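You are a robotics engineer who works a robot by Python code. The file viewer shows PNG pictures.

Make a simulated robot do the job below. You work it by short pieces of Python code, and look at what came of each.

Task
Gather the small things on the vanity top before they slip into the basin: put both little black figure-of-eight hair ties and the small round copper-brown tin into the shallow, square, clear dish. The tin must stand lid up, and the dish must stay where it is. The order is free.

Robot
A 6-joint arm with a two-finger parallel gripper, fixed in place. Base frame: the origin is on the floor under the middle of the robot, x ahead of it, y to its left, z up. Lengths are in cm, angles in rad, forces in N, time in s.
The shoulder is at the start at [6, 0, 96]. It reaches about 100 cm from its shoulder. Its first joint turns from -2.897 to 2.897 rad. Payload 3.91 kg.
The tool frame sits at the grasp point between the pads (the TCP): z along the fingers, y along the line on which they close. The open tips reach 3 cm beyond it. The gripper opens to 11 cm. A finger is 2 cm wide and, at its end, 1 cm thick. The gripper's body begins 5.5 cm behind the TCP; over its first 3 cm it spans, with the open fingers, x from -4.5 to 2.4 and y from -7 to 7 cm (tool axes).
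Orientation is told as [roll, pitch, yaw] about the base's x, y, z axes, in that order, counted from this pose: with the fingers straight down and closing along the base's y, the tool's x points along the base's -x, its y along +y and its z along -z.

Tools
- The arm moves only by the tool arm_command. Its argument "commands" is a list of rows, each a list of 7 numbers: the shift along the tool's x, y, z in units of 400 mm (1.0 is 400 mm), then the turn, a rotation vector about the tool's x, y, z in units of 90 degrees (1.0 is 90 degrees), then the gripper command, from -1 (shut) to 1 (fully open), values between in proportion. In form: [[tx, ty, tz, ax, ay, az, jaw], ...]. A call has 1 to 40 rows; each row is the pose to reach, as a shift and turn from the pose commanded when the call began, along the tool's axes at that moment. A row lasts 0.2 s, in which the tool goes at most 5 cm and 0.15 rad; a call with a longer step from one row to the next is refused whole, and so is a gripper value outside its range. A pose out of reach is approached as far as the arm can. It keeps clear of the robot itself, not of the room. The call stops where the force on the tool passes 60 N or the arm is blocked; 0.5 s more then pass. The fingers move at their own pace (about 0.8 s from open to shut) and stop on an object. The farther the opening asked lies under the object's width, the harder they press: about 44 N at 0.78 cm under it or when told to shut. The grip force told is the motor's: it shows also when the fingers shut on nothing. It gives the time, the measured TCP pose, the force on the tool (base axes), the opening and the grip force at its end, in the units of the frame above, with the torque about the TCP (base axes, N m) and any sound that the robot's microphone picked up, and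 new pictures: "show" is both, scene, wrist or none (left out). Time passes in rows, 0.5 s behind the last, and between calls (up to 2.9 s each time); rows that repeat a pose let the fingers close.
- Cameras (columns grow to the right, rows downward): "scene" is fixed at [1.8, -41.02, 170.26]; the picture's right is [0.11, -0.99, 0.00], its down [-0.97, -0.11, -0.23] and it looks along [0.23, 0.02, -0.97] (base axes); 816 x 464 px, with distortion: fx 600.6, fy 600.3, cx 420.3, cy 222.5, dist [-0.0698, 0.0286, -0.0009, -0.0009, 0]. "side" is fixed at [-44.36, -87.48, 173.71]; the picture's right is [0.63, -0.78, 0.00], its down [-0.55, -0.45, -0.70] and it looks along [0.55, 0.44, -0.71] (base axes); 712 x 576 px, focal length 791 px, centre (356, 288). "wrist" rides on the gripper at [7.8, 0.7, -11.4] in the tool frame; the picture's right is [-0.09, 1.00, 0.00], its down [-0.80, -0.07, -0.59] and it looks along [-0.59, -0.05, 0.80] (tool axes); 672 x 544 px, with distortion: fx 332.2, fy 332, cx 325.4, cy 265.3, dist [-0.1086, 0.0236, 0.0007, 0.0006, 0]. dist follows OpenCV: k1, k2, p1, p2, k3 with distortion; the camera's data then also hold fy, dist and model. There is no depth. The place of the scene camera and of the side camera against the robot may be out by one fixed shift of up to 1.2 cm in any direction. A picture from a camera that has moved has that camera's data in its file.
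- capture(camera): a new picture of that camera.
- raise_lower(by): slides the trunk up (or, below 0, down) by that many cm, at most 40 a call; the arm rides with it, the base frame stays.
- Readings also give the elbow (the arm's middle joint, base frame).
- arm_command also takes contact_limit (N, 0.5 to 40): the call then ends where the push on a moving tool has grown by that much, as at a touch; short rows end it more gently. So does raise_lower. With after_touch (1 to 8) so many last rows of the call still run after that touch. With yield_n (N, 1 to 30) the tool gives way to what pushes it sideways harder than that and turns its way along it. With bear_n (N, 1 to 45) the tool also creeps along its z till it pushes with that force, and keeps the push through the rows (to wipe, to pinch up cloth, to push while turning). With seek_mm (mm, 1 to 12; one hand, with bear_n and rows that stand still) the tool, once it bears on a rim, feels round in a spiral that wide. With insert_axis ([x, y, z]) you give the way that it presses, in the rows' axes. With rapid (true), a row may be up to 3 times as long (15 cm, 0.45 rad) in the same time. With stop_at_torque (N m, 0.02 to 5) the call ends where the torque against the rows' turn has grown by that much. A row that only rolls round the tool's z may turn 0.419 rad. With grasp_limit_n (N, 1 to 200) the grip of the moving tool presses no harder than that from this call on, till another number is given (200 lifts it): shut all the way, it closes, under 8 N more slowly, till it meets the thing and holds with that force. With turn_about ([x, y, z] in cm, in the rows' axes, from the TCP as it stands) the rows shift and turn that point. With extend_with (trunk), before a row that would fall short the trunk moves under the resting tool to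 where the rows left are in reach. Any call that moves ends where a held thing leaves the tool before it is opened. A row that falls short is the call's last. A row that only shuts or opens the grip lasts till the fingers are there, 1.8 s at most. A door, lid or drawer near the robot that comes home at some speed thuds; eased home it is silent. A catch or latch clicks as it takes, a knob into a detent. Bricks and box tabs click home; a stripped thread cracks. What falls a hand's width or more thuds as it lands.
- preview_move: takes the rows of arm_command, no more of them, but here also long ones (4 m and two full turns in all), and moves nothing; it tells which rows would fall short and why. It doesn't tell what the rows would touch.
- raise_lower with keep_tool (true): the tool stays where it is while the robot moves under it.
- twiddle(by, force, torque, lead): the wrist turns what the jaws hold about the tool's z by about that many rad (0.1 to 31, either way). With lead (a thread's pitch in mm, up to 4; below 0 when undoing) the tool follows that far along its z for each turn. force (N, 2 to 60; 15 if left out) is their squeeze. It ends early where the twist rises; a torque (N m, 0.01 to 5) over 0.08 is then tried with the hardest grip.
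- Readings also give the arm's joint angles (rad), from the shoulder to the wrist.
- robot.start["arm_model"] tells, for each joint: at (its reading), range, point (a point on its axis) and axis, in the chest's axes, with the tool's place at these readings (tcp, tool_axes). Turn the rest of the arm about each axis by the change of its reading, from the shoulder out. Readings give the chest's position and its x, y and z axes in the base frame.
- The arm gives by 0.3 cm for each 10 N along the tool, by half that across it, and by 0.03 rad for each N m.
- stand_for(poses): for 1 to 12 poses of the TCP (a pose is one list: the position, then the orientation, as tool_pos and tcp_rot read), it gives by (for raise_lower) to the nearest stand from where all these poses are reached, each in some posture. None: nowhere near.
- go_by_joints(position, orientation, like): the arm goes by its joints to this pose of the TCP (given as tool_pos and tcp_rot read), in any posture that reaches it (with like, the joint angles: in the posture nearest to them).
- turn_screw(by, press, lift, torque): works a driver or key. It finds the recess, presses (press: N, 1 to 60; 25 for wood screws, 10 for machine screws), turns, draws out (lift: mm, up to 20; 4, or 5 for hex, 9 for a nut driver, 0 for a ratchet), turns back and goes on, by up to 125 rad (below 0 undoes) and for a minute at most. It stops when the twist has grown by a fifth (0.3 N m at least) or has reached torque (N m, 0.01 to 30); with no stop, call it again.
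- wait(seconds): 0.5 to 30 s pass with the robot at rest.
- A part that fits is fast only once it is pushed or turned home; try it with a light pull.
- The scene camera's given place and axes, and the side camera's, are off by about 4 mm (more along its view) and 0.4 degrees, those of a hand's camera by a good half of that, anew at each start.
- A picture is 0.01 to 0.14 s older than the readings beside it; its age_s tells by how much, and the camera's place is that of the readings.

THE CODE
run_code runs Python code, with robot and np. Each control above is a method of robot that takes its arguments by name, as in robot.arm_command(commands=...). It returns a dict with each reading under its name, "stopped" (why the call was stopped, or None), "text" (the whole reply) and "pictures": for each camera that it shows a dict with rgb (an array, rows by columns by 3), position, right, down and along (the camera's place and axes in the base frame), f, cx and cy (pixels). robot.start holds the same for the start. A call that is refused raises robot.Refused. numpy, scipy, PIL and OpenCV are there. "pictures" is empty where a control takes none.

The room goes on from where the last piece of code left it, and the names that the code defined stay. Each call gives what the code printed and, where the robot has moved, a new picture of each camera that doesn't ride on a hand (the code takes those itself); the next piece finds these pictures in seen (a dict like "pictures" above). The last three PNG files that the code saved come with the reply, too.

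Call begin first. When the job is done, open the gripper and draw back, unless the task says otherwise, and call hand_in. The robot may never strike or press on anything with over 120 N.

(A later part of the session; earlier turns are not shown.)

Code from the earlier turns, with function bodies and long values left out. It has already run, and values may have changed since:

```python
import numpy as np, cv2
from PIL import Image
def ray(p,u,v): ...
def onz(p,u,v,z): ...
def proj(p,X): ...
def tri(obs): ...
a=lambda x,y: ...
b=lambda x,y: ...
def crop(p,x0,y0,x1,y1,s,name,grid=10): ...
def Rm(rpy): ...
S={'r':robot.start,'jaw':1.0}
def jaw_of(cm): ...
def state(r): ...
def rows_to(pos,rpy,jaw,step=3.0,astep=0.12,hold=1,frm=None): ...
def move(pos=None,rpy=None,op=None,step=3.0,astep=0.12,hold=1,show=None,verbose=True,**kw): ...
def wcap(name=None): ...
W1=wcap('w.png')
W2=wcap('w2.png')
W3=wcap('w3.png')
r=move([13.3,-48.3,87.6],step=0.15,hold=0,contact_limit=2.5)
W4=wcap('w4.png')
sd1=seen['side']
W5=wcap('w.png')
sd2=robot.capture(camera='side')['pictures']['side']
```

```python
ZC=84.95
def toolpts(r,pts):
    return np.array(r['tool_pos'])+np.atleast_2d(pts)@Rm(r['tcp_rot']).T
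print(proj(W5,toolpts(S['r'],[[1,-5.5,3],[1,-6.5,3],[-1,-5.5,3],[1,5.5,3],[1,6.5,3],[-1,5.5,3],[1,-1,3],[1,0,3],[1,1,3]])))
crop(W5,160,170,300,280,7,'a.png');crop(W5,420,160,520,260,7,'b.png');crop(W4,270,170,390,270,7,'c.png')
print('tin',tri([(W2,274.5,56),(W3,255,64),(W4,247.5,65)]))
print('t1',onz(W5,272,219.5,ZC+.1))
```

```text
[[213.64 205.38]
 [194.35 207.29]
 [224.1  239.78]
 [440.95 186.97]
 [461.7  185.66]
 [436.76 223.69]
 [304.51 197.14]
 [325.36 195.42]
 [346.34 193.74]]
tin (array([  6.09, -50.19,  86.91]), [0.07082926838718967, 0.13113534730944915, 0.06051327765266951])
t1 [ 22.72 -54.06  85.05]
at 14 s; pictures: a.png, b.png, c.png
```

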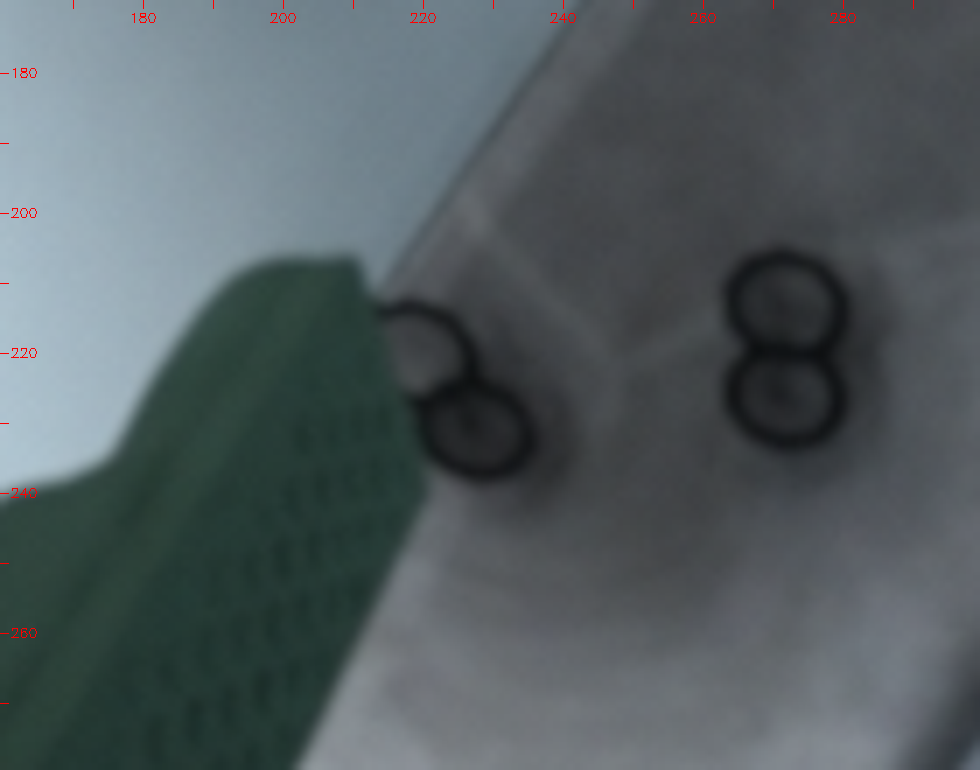

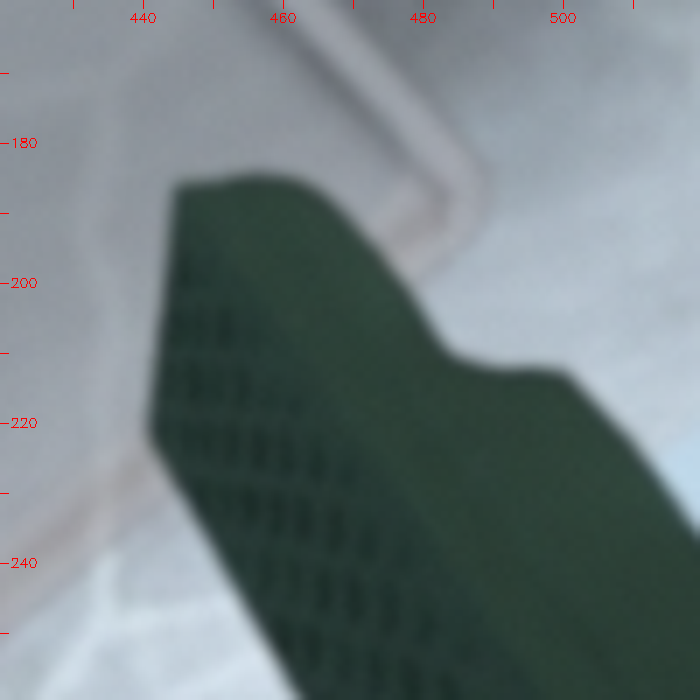

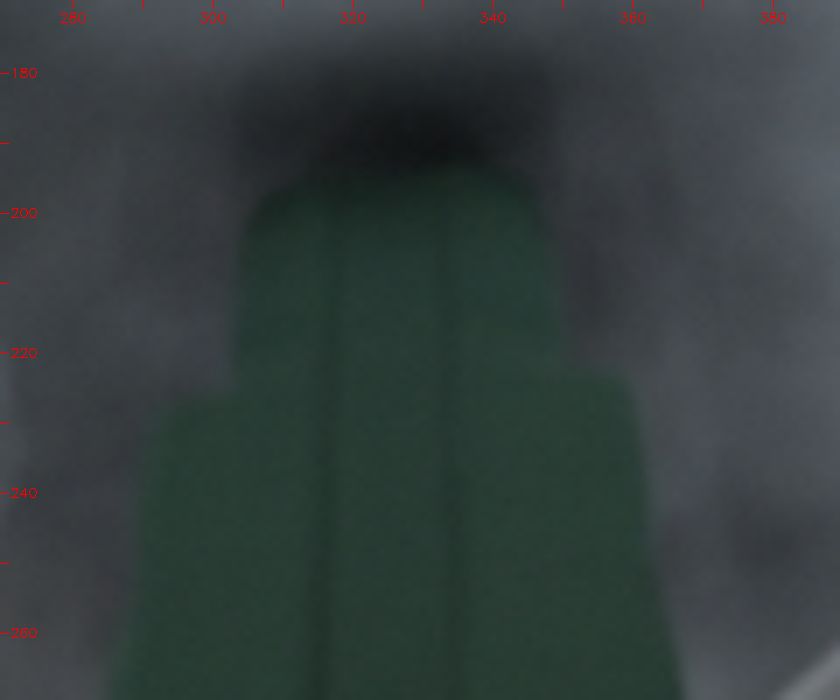

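```python
def rect(p,cx,cy,z,half=4,s=100,name=None,r=None,marks=(),gain=True):
    n=int(2*half*s); g=(np.arange(n)+.5)/s-half
    # picture: up = +x, left = +y
    X=cx-g[:,None]+0*g[None,:]; Y=cy-g[None,:]+0*g[:,None]
    P=np.stack([X.ravel(),Y.ravel(),np.full(n*n,z)],1)-p['position']
    xx=P@p['right']/(P@p['along']); yy=P@p['down']/(P@p['along'])
    k1,k2,p1,p2,k3=np.array(p.get('dist',np.zeros(5)),float); r2=xx*xx+yy*yy; k=1+k1*r2+k2*r2*r2+k3*r2**3
    u=p['f']*(xx*k+2*p1*xx*yy+p2*(r2+2*xx*xx))+p['cx']; v=p.get('fy',p['f'])*(yy*k+p1*(r2+2*yy*yy)+2*p2*xx*yy)+p['cy']
    im=cv2.remap(p['rgb'],u.reshape(n,n).astype('f4'),v.reshape(n,n).astype('f4'),cv2.INTER_CUBIC)
    raw=im.copy()
    if gain: im=(255*(im/255.)**0.65).astype('u1')
    px=lambda x,y:(int(round((cy-y+half)*s)),int(round((cx-x+half)*s)))
    for x in range(int(np.ceil(cx-half)),int(cx+half)+1):
        _,V=px(x,cy);cv2.line(im,(0,V),(10,V),(255,0,0),1);cv2.putText(im,str(x),(12,V+4),0,.45,(255,0,0),1)
    for y in range(int(np.ceil(cy-half)),int(np.floor(cy+half))+1):
        U,_=px(cx,y);cv2.line(im,(U,0),(U,10),(255,0,0),1);cv2.putText(im,str(y),(U-16,24),0,.45,(255,0,0),1)
    if r is not None:
        o=r['opening']/2
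        for sg in(1,-1):
            q=toolpts(r,[[1,sg*o,3],[1,sg*(o+1),3],[-1,sg*(o+1),3],[-1,sg*o,3]])
            cv2.polylines(im,[np.array([px(a_,b_) for a_,b_,_ in q])],True,(255,255,0),1)
    for m in marks: cv2.drawMarker(im,px(m[0],m[1]),(0,255,255),cv2.MARKER_CROSS,10,1)
    if name: Image.fromarray(im).save(name)
    return raw
from scipy.optimize import minimize
from scipy.ndimage import map_coordinates,gaussian_filter
def fit_tie(p,x,y,th,z=None):
    z=ZC+.1 if z is None else z
    G=gaussian_filter(np.log(p['rgb'].astype(float).mean(2)+8),0.6)
    ph=np.linspace(0,2*np.pi,40,endpoint=False)
    def cost(q):
        x,y,th,d,R=q; tot=0
        for sg in(1,-1):
            c=np.array([x,y])+sg*d*np.array([np.cos(th),np.sin(th)])
            for RR,wt in((R,1),(R-.22,-.5),(R+.22,-.5)):
                uv=proj(p,np.c_[c[0]+RR*np.cos(ph),c[1]+RR*np.sin(ph),np.full(40,z)])
                tot+=wt*map_coordinates(G,[uv[:,1],uv[:,0]],order=1).mean()
        return tot
    best=min(([x+dx,y+dy,th+dt,.62,.64] for dx in np.arange(-.6,.61,.15) for dy in np.arange(-.6,.61,.15) for dt in(-.25,0,.25)),key=cost)
    o=minimize(cost,best,method='Nelder-Mead',options=dict(initial_simplex=np.array([best]+[np.array(best)+.05*e for e in np.eye(5)])))
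    return np.round(o.x,3),round(o.fun,3)
print(fit_tie(W5,22.72,-54.06,-.15), fit_tie(W2,22.69,-58.43,.42))
move([22.5,-54.1,99],[0,0,-0.15],op=3.2,hold=2)
move([22.5,-54.1,92.5],step=2,hold=2)
W6=wcap('w.png')
f1=fit_tie(W6,22.72,-54.06,-.15);f2=fit_tie(W6,22.69,-58.43,.42);print(f1,f2)
rect(W6,22.7,-56,ZC+.1,half=5,s=80,name='a.png',r=S['r'],marks=[f1[0],f2[0]]);
```

```text
(array([ 22.75, -54.06,  -0.19,   0.62,   0.66]), np.float64(-0.835)) (array([ 22.79, -58.43,   0.36,   0.62,   0.65]), np.float64(-0.798))
t=15.3 pos=[22.58, -54.11, 99.01] rot=[0.003, 0.004, -0.15] F=[-0.3, -0.8, 0.6] T=[-0.01, 0.02, -0.02] open=3.27 grip=0.1 stopped=None
t=16.6 pos=[22.27, -54.08, 92.48] rot=[0.003, 0.006, -0.15] F=[0.4, -1.1, -1.0] T=[0.03, -0.01, -0.03] open=3.27 grip=0.1 stopped=None
(array([ 22.69, -53.93,  -0.17,   0.62,   0.66]), np.float64(-1.207)) (array([ 22.84, -58.32,   0.39,   0.58,   0.66]), np.float64(-0.791))
at 17 s; pictures: scene, side, w.png, a.png
```

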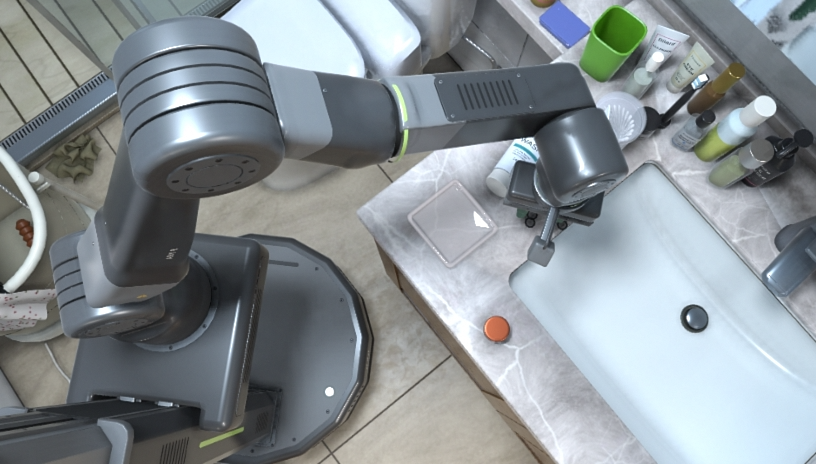

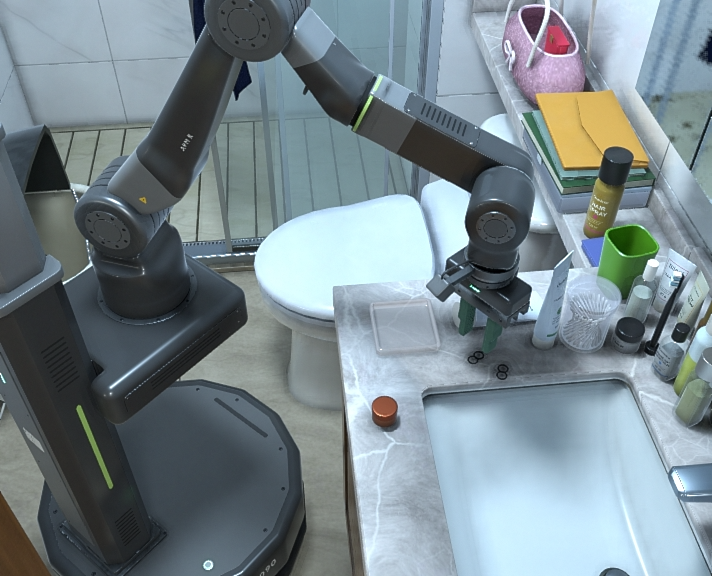

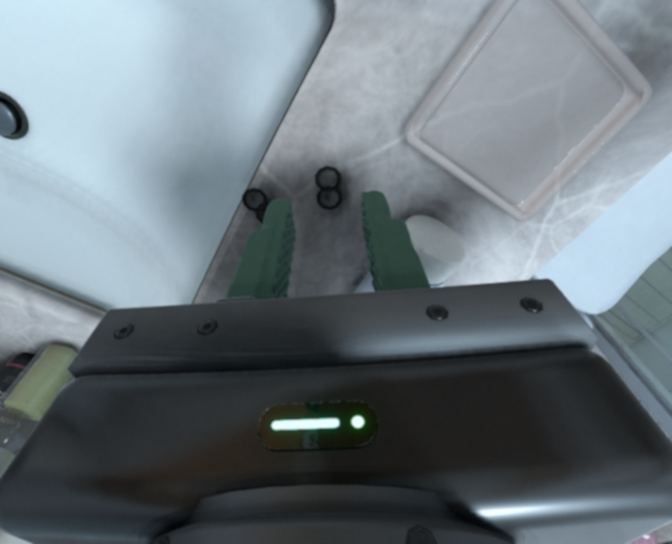

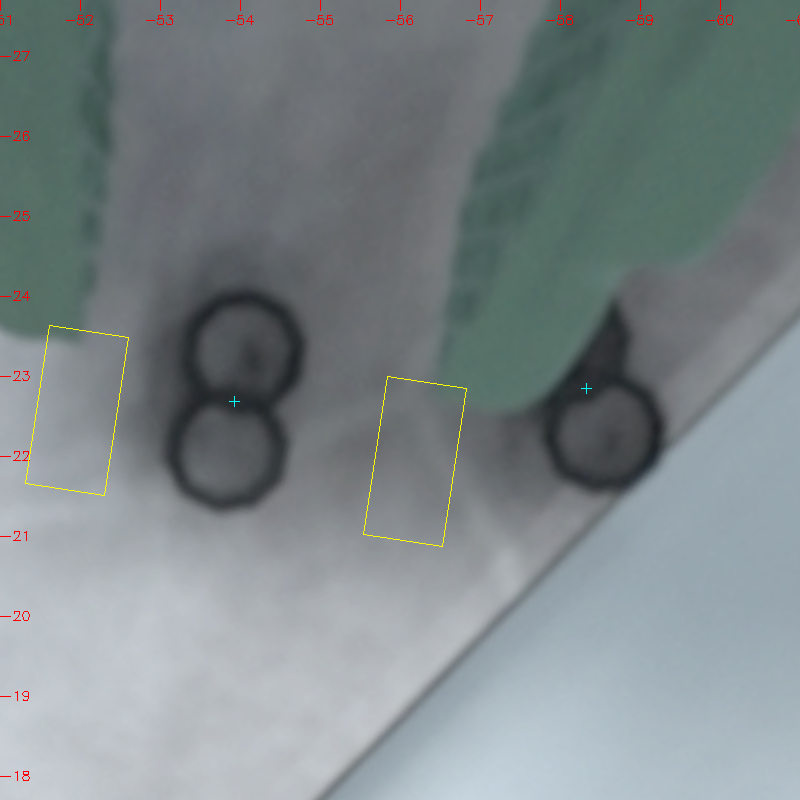

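```python
def settle(pos,rpy=None,n=2,tol=0.07,**kw):
    pos=np.array(pos,float)
    r=move(pos,rpy,**kw)
    for i in range(n):
        e=pos-np.array(r['tool_pos'])
        if np.linalg.norm(e[:2])<tol or r['stopped']: break
        r=move(S['cmd'][0]+e*[1,1,0],hold=2)
    return r
r=settle([22.7,-53.95,88.9],[0,-0.004,-0.17],step=1,hold=2)
W7=wcap('w.png')
f1=fit_tie(W7,22.72,-54.0,-.17);print(f1)
rect(W7,22.7,-55,ZC+.1,half=5,s=80,name='a.png',r=S['r'],marks=[f1[0]]);
```

```text
t=17.9 pos=[22.69, -54.03, 88.94] rot=[0.0, -0.004, -0.168] F=[0.9, 0.1, -1.0] T=[-0.02, -0.02, 0.0] open=3.27 grip=0.1 stopped=None
t=18.6 pos=[22.71, -53.9, 88.93] rot=[0.0, -0.004, -0.168] F=[-0.2, -0.3, 0.6] T=[-0.04, 0.04, -0.02] open=3.27 grip=0.0 stopped=None
(array([ 22.61, -53.93,  -0.18,   0.62,   0.66]), np.float64(-1.27))
at 19 s; pictures: scene, side, w.png, a.png
```

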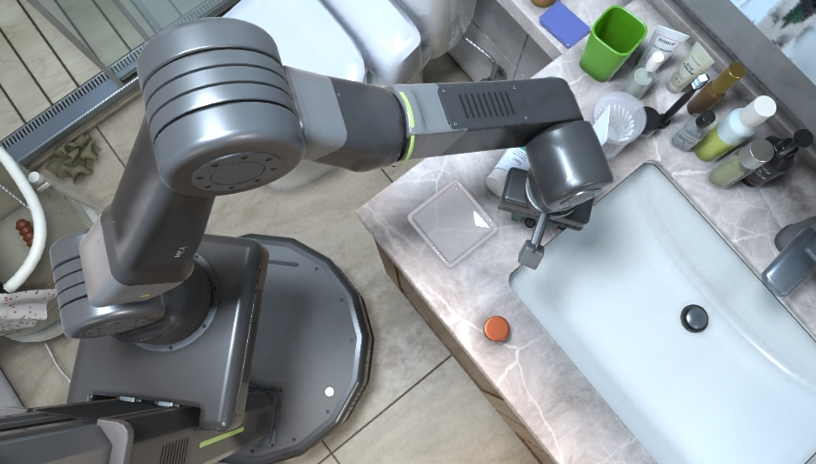

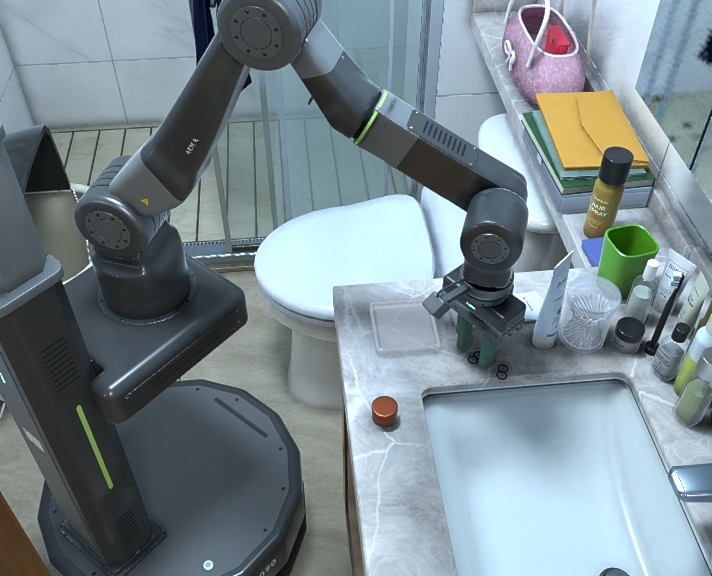

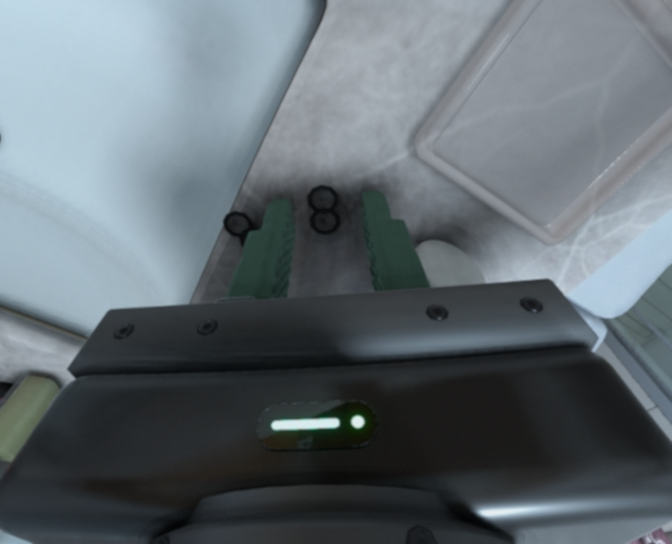

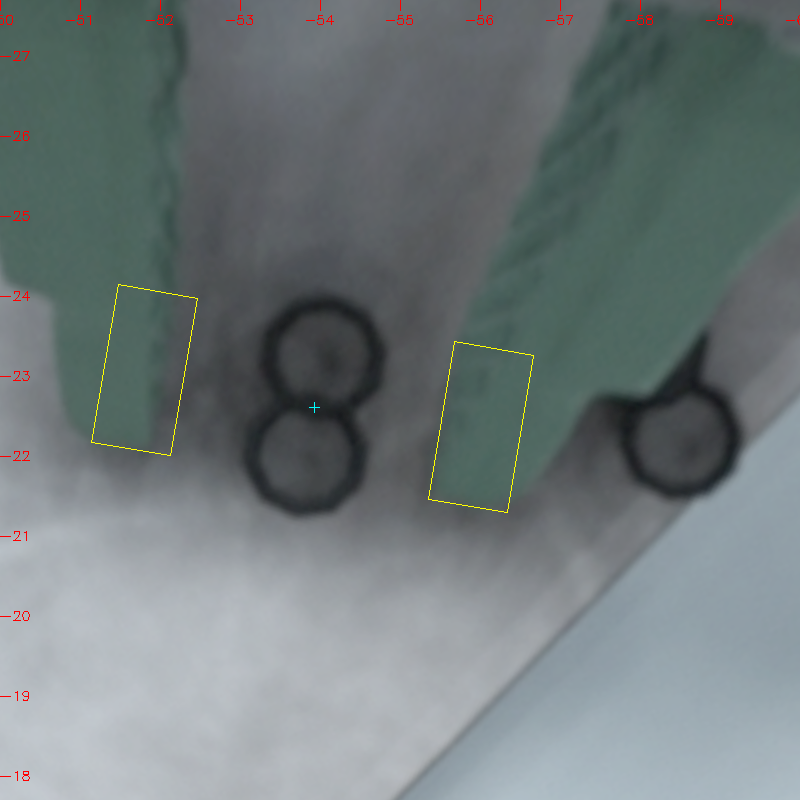

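```python
c=S['cmd'][0].copy(); print(c)
r=move([c[0]-0.05,c[1],87.55],step=0.1,hold=0,contact_limit=2.5)
r=robot.wait(seconds=0.6);print(state(r))
```

```text
[ 22.71 -53.87  88.9 ]
t=21.6 pos=[22.63, -53.82, 87.86] rot=[0.0, -0.004, -0.168] F=[0.6, -0.1, 0.4] T=[0.01, -0.02, -0.02] open=3.27 grip=0.1 stopped=stopped in row 13: the force on the tool changed by as much as was asked; the commanded pose now lies on the row's line, as far along as the tool got
t=22.2 pos=[22.63, -53.82, 87.88] rot=[0.0, -0.004, -0.168] F=[-1.1, -0.6, 0.7] T=[0.02, -0.01, 0.01] open=3.27 grip=0.0 stopped=None
at 22 s; pictures: scene, side
```

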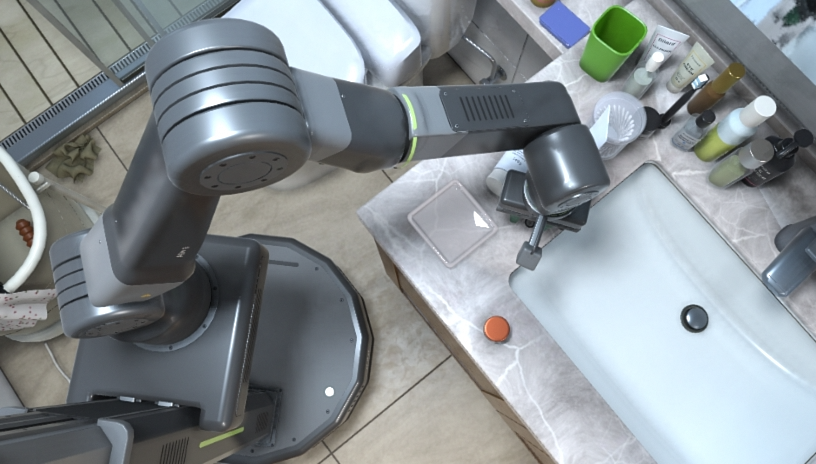

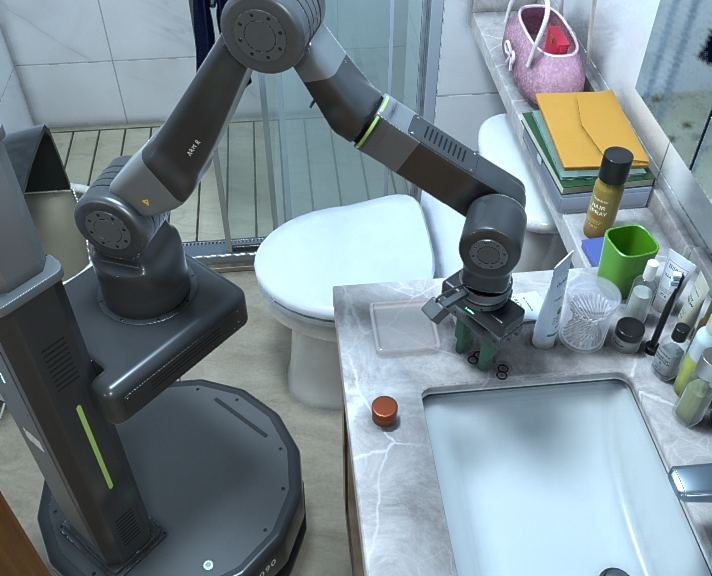

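```python
r=move(op=0,hold=8,grasp_limit_n=6)
print(r['text'])
W8=wcap('w.png');crop(W8,260,150,400,270,7,'a.png')
```

```text
t=27.6 pos=[22.63, -53.78, 87.87] rot=[-0.001, -0.001, -0.175] F=[-0.3, 0.3, 2.3] T=[0.01, -0.01, 0.02] open=1.54 grip=5.3 stopped=None
time: 27.6
tool_pos: [22.63, -53.78, 87.87]
tcp_rot: [-0.001, -0.001, -0.175]
contact_force: [-0.3, 0.3, 2.3]
mean force: [0.03, 0.01, 1.11]
wrist_torque: [0.01, -0.01, 0.02]
opening: 1.54
grip_force: 5.3
joint angles: [1.154, 0.775, 0.0, 1.295, 0.0, 1.066, -0.979]
elbow: [16.91, -24.27, 130.25]
joints allow a turn about the tool's z of: [3.84, -1.92]
trunk travel left (down, up): [-37.5, 16.5]
chest position: [0.06, -0.19, 96.02]
chest axes: [[1.0, 0.0, -0.0002], [0.0, 1.0, 0.0018], [0.0002, -0.0018, 1.0]]
at 28 s; pictures: scene, side, w.png, a.png
```

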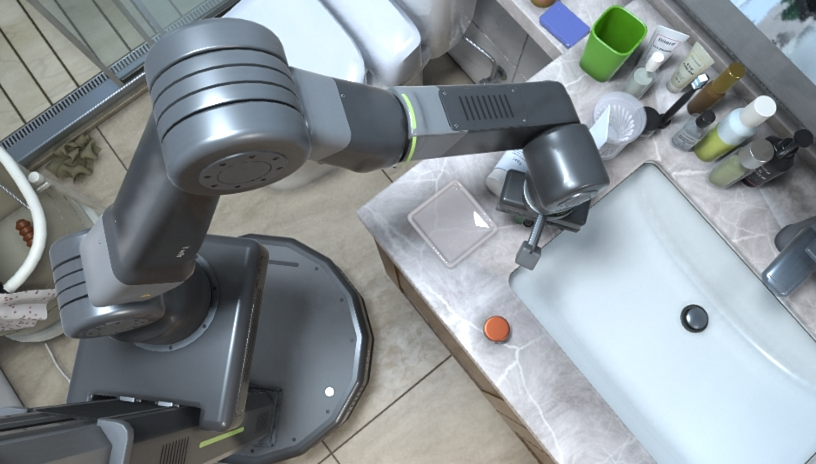

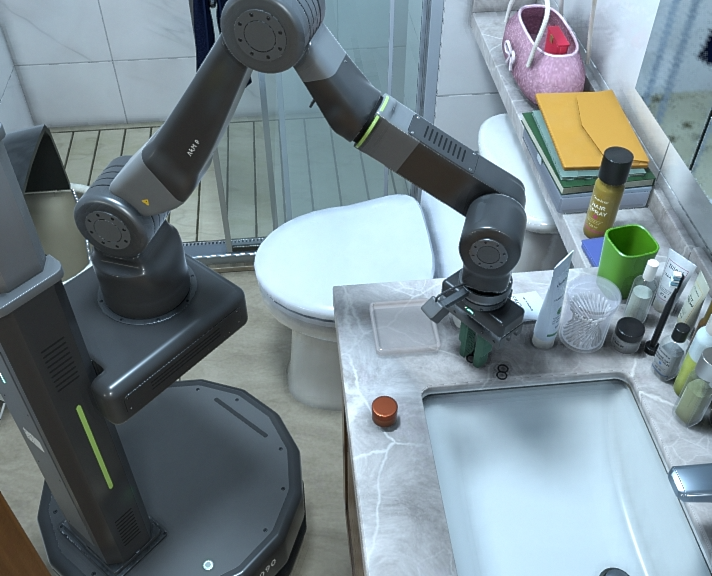

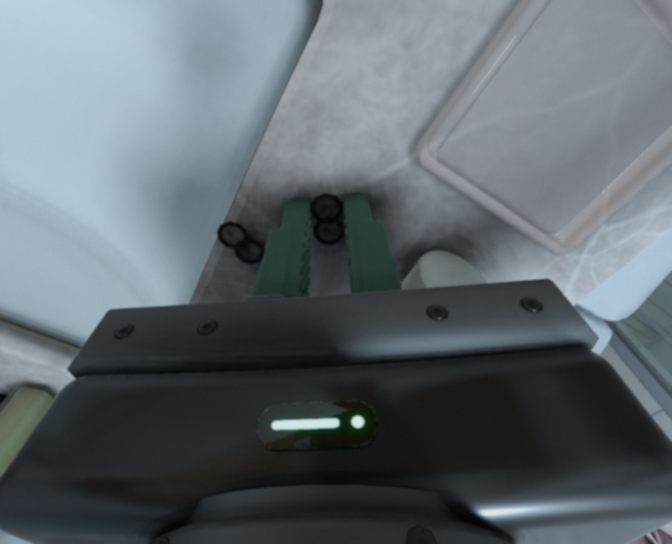

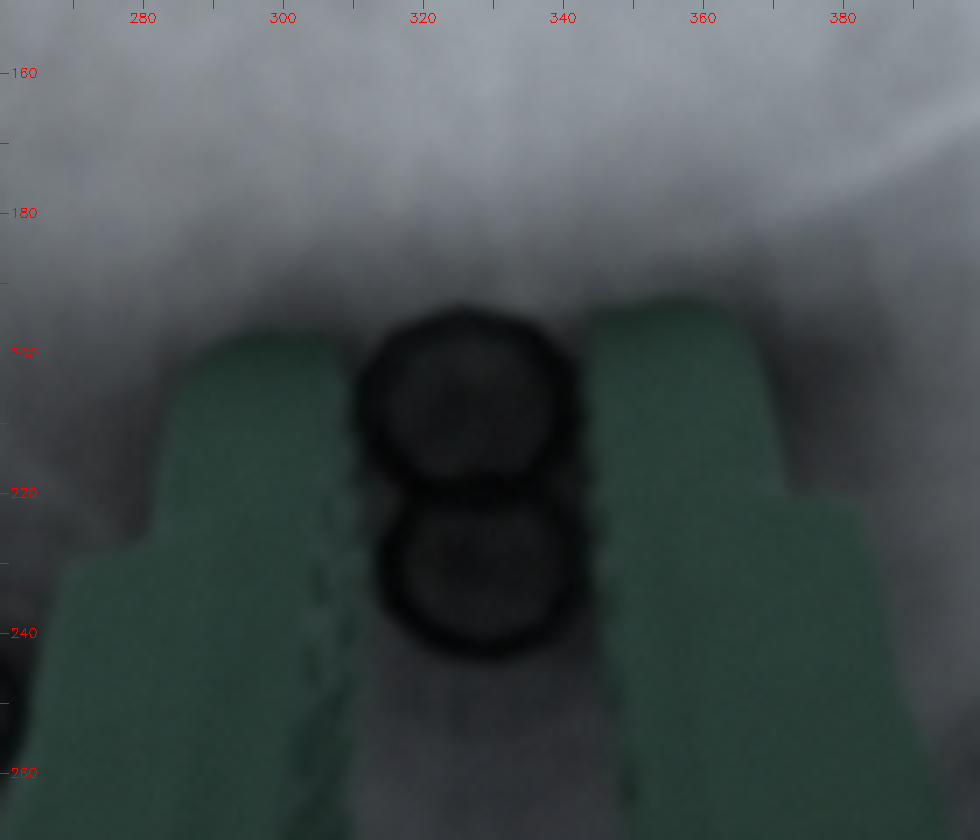

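```python
c=S['cmd'][0].copy()
move(c+[0,0,1],step=0.25,hold=0)
move(c+[0,0,4],step=1,hold=1)
W9=wcap('w.png')
rect(W1,20.5,-43,ZC+.9,half=9,s=45,name='a.png');
rect(W5,20.5,-43,ZC+.9,half=9,s=45,name='b.png');
```

```text
t=28.9 pos=[22.64, -53.82, 88.87] rot=[0.0, 0.0, -0.175] F=[-0.3, -1.0, 0.0] T=[-0.01, -0.03, -0.04] open=1.54 grip=4.6 stopped=None
t=29.9 pos=[22.74, -53.85, 91.91] rot=[-0.001, -0.001, -0.175] F=[-0.1, -0.2, 0.9] T=[0.01, -0.02, -0.01] open=1.54 grip=4.5 stopped=None
at 30 s; pictures: scene, side, w.png, a.png, b.png
```

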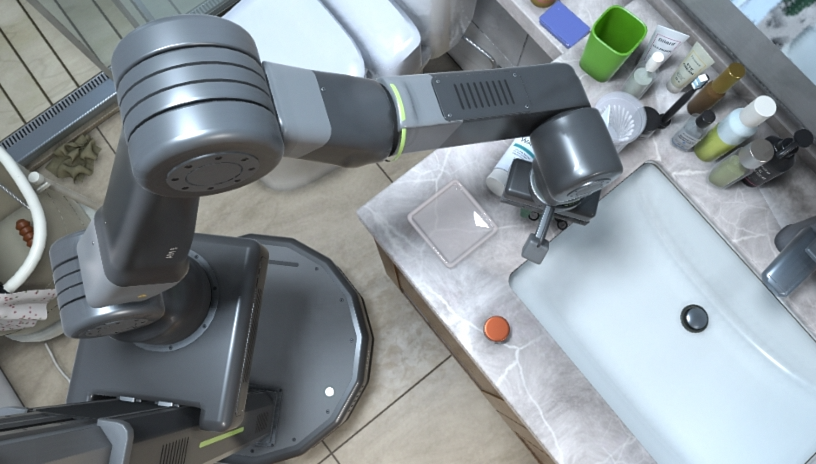

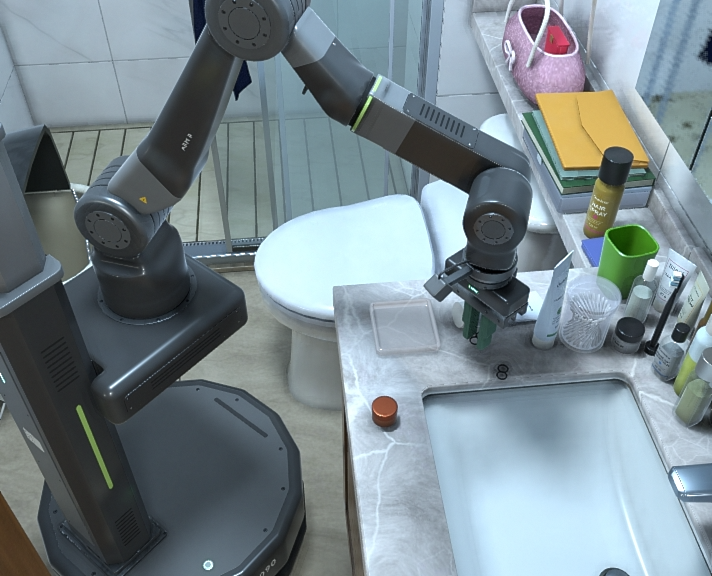

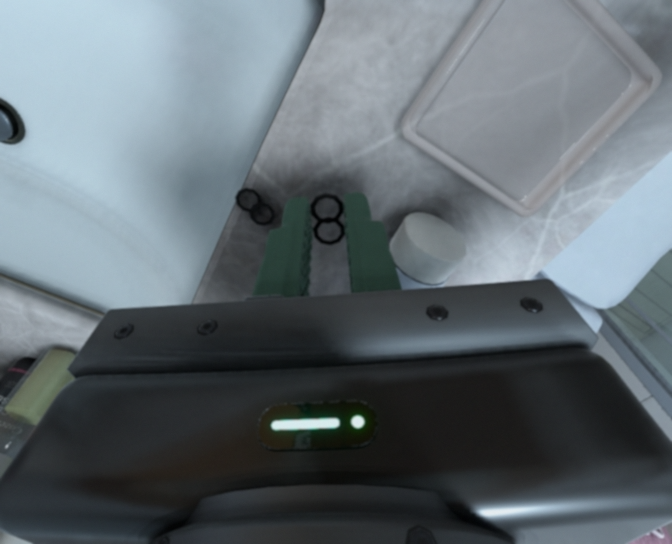

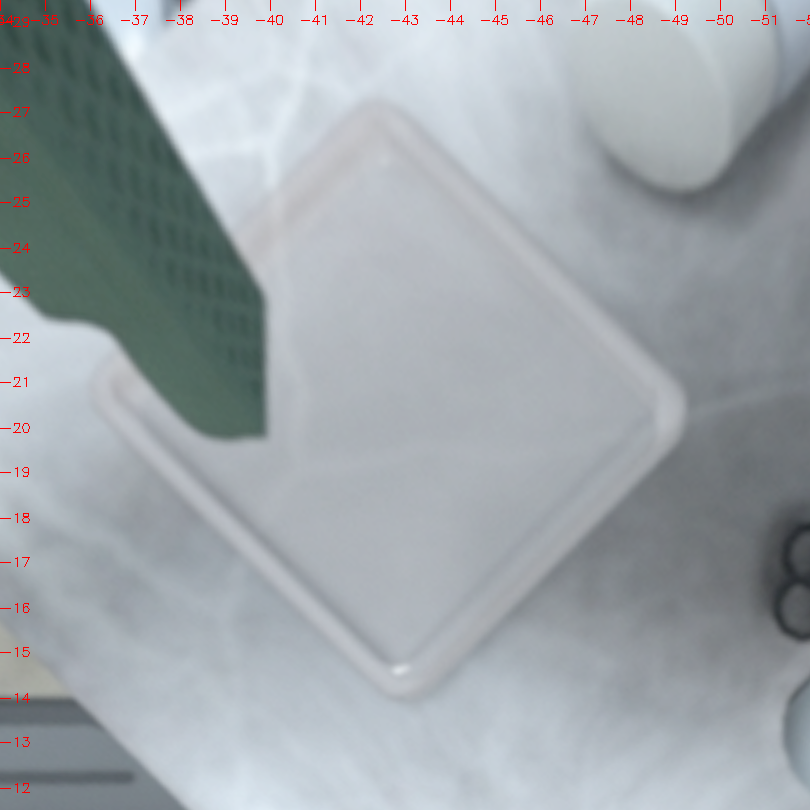

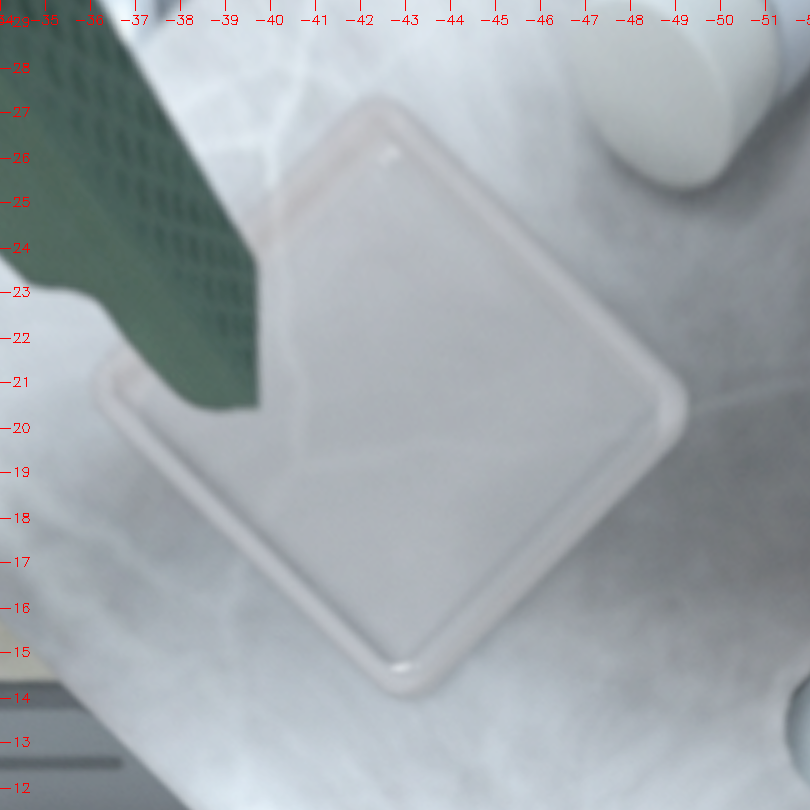

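```python
DC=np.array([20.65,-42.65]);U=np.array([0.675,-0.738]);V=np.array([0.738,0.675])
P1=DC+1.5*U+1.7*V;P2=DC+1.5*U-1.7*V;PT=DC-1.7*U
print(P1,P2,PT)
move([22,-53.5,94],step=1,hold=0)
move([*P1,94],[0,0,0.74],step=1.5,astep=0.1)
settle([*P1,90.2],step=1,hold=2)
W10=wcap('w.png')
rect(W10,20.5,-43,ZC+.3,half=8,s=50,name='a.png',r=S['r']);
```

```text
[ 22.92 -42.61] [ 20.41 -44.9 ] [ 19.5 -41.4]
t=30.9 pos=[21.99, -53.47, 94.06] rot=[0.0, -0.001, -0.175] F=[-0.5, -0.1, 0.4] T=[-0.02, 0.0, 0.01] open=1.54 grip=5.2 stopped=None
t=33.6 pos=[22.88, -42.7, 94.03] rot=[0.003, 0.002, 0.735] F=[0.1, 0.2, 0.8] T=[0.0, -0.01, -0.02] open=1.54 grip=4.8 stopped=None
t=34.8 pos=[22.97, -42.58, 90.31] rot=[0.003, 0.002, 0.735] F=[0.1, 0.5, -0.2] T=[0.02, 0.01, 0.0] open=1.54 grip=5.1 stopped=None
at 35 s; pictures: scene, side, w.png, a.png
```

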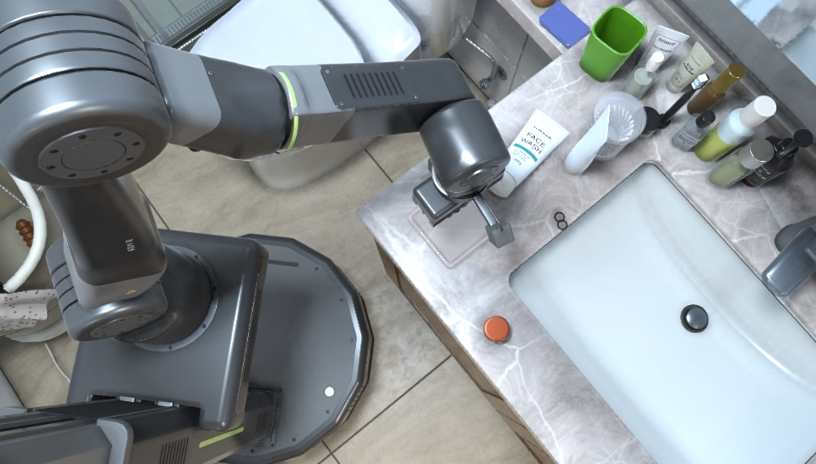

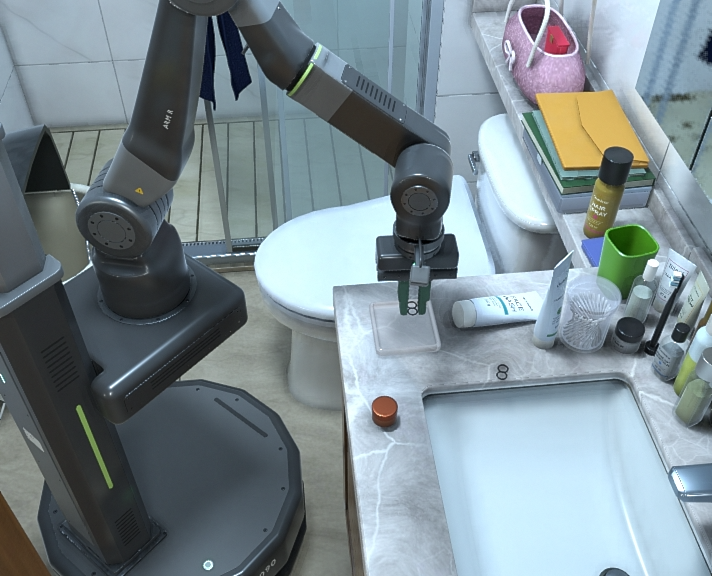

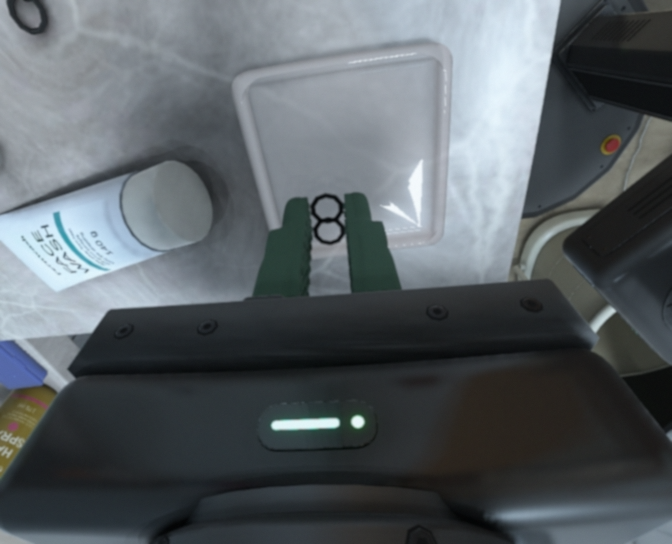

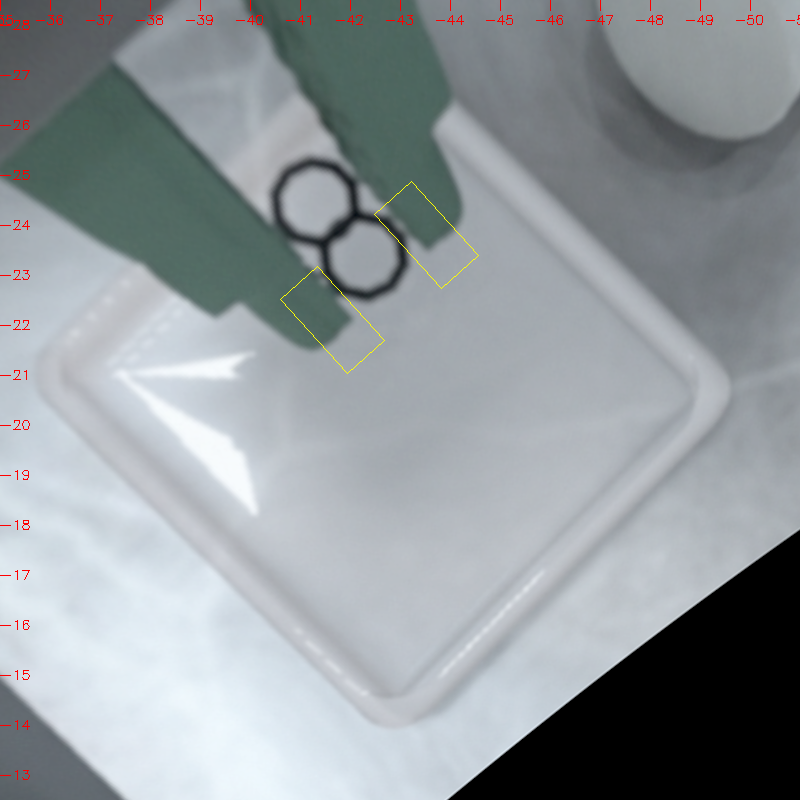

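```python
c=S['cmd'][0].copy()
move([c[0],c[1],89.3],step=0.5,hold=1)
r=move([c[0],c[1],87.8],step=0.1,hold=0,contact_limit=2.5)
W11=wcap('w.png')
```

```text
t=35.5 pos=[23.02, -42.6, 89.33] rot=[0.003, 0.002, 0.735] F=[-0.3, 0.3, -0.1] T=[0.01, 0.03, -0.01] open=1.54 grip=5.0 stopped=None
t=38.0 pos=[23.06, -42.72, 88.53] rot=[0.001, 0.002, 0.735] F=[-0.7, 0.7, 1.6] T=[-0.03, 0.01, 0.03] open=1.54 grip=4.6 stopped=stopped in row 10: the force on the tool changed by as much as was asked; the commanded pose now lies on the row's line, as far along as the tool got
at 38 s; pictures: scene, side, w.png
```

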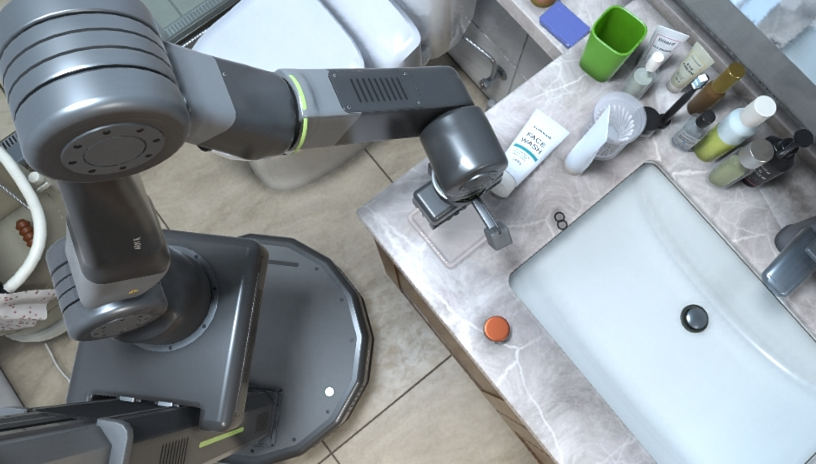

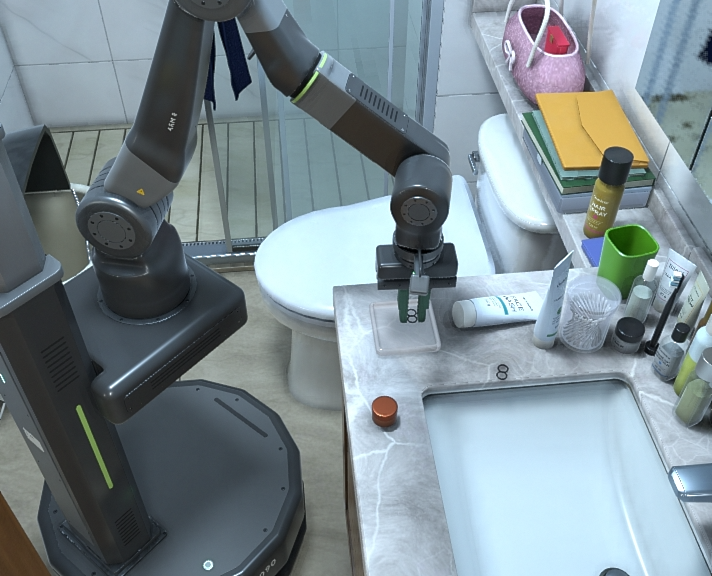

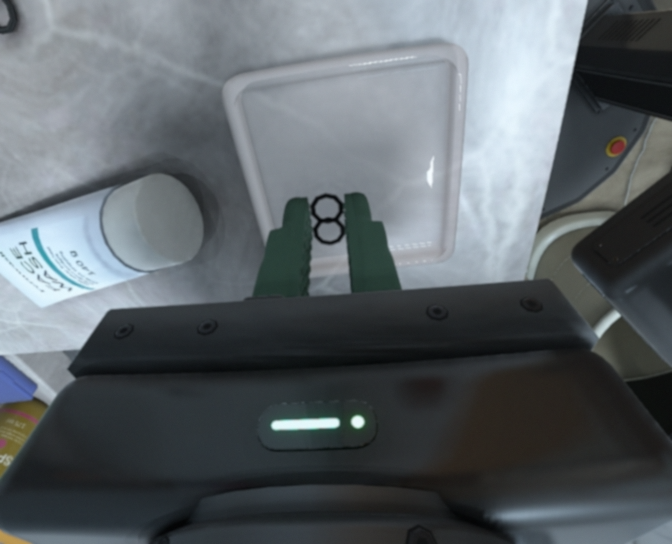

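```python
print(state(robot.wait(seconds=1)))
c=S['cmd'][0].copy()
move(c+[0,0,0.1],hold=1)
move(op=2.3,hold=4)
move(c+[0,0,1.5],step=0.4,hold=0)
move(c+[0,0,6],step=1.5,hold=1)
W12=wcap('w.png')
rect(W12,20.5,-43,ZC+.7,half=8,s=50,name='a.png');
```

```text
t=39.0 pos=[23.06, -42.71, 88.53] rot=[0.001, 0.002, 0.735] F=[0.8, -0.3, 2.2] T=[0.01, -0.02, 0.03] open=1.54 grip=4.9 stopped=None
t=39.7 pos=[22.98, -42.57, 88.6] rot=[0.003, 0.002, 0.735] F=[-0.7, -0.2, 0.5] T=[0.0, 0.01, -0.04] open=1.54 grip=4.7 stopped=None
t=41.1 pos=[22.98, -42.56, 88.65] rot=[0.003, 0.002, 0.735] F=[0.8, -0.6, 0.0] T=[0.0, -0.02, 0.03] open=2.24 grip=0.1 stopped=None
t=42.2 pos=[22.91, -42.64, 90.1] rot=[0.003, 0.002, 0.735] F=[0.7, -0.4, 0.0] T=[-0.01, 0.0, 0.02] open=2.24 grip=0.0 stopped=None
t=43.5 pos=[22.94, -42.47, 94.54] rot=[0.003, 0.0, 0.735] F=[-0.9, 0.4, -0.1] T=[-0.01, 0.0, 0.04] open=2.24 grip=0.1 stopped=None
at 43 s; pictures: scene, side, w.png, a.png
```

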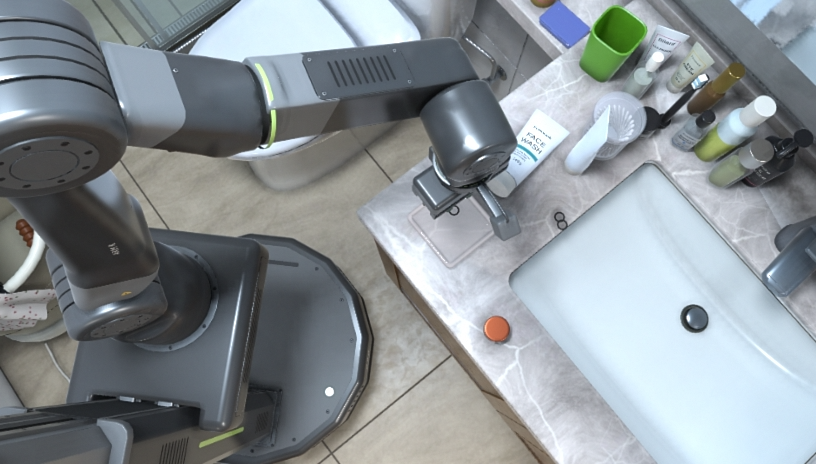

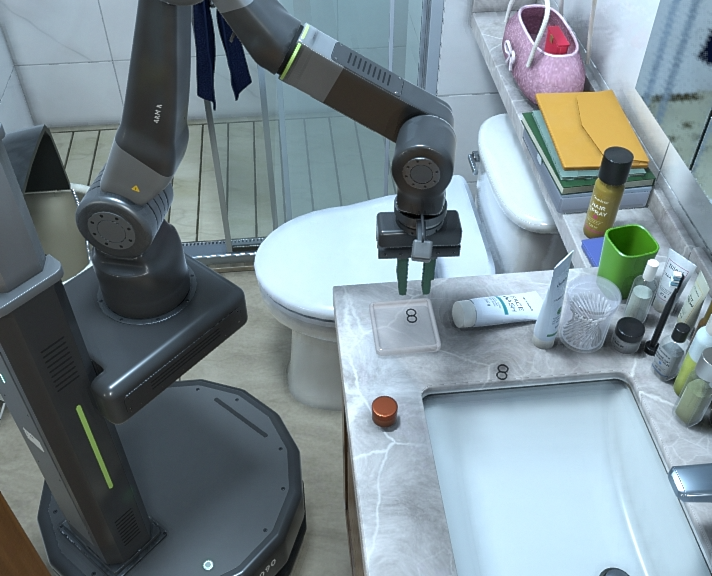

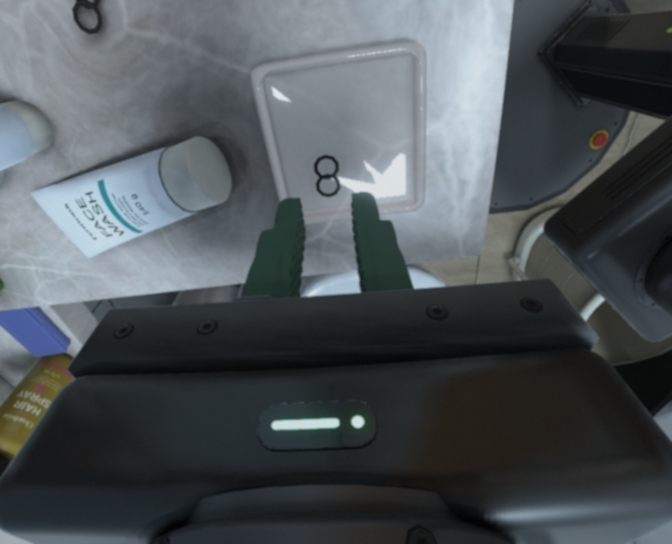

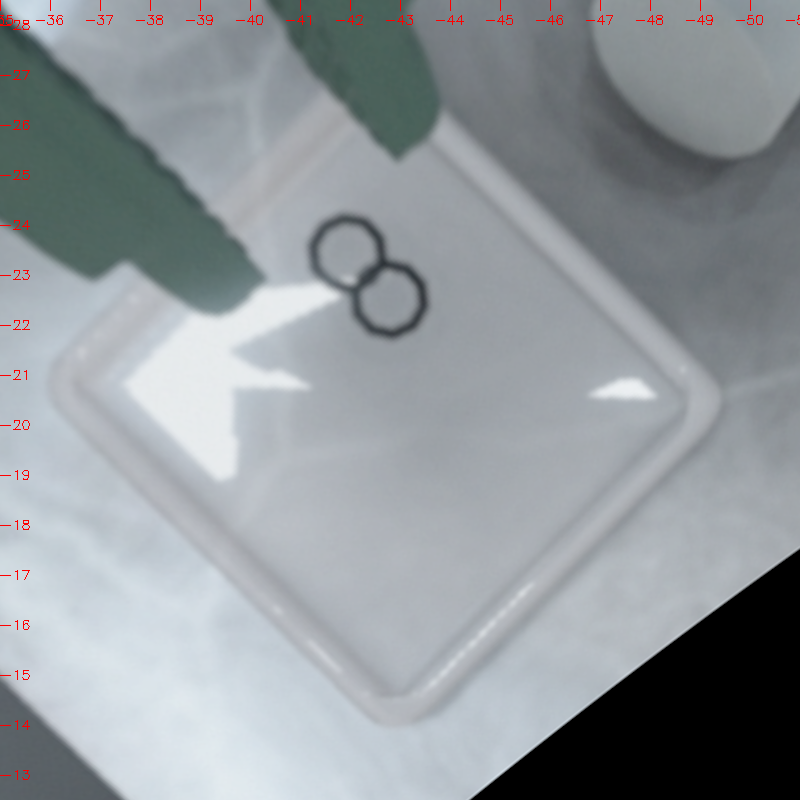

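```python
move([21,-46,100],[0,0,0.2],op=3.2)
move([19,-50,100],[0,0,-0.72],hold=2)
sdp=robot.capture(camera='side')['pictures']['side']
OFF=np.array([1.15,-0.62,0.5])
def drawbox(p,r,boxes,x0,y0,x1,y1,s,name):
    im=np.array(Image.fromarray(p['rgb'][y0:y1,x0:x1]).resize(((x1-x0)*s,(y1-y0)*s),Image.BICUBIC))
    im=(255*(im/255.)**0.6).astype('u1')
    for (xa,xb,ya,yb,za,zb) in boxes:
        c=np.array([[x,y,z] for x in(xa,xb) for y in(ya,yb) for z in(za,zb)])
        uv=(proj(p,toolpts(r,c)+OFF)-[x0,y0]+.5)*s
        for i in range(8):
            for j in range(i):
                if bin(i^j).count('1')==1: cv2.line(im,tuple(uv[i].astype(int)),tuple(uv[j].astype(int)),(255,255,0),1)
    Image.fromarray(im).save(name)
drawbox(sdp,S['r'],[(-4.5,2.4,-7,7,-8.5,-5.5),(-1,1,-2.6,-1.6,0,3)],370,130,540,340,5,'a.png')
W13=wcap('w.png')
```

```text
t=45.1 pos=[20.89, -45.91, 99.98] rot=[-0.002, -0.001, 0.205] F=[1.0, 0.2, -0.7] T=[0.0, 0.05, 0.02] open=3.15 grip=0.0 stopped=None
t=47.1 pos=[19.05, -49.85, 100.05] rot=[0.001, 0.005, -0.72] F=[0.2, -1.0, 0.2] T=[0.03, 0.02, 0.01] open=3.15 grip=0.0 stopped=None
at 47 s; pictures: scene, side, a.png, w.png
```

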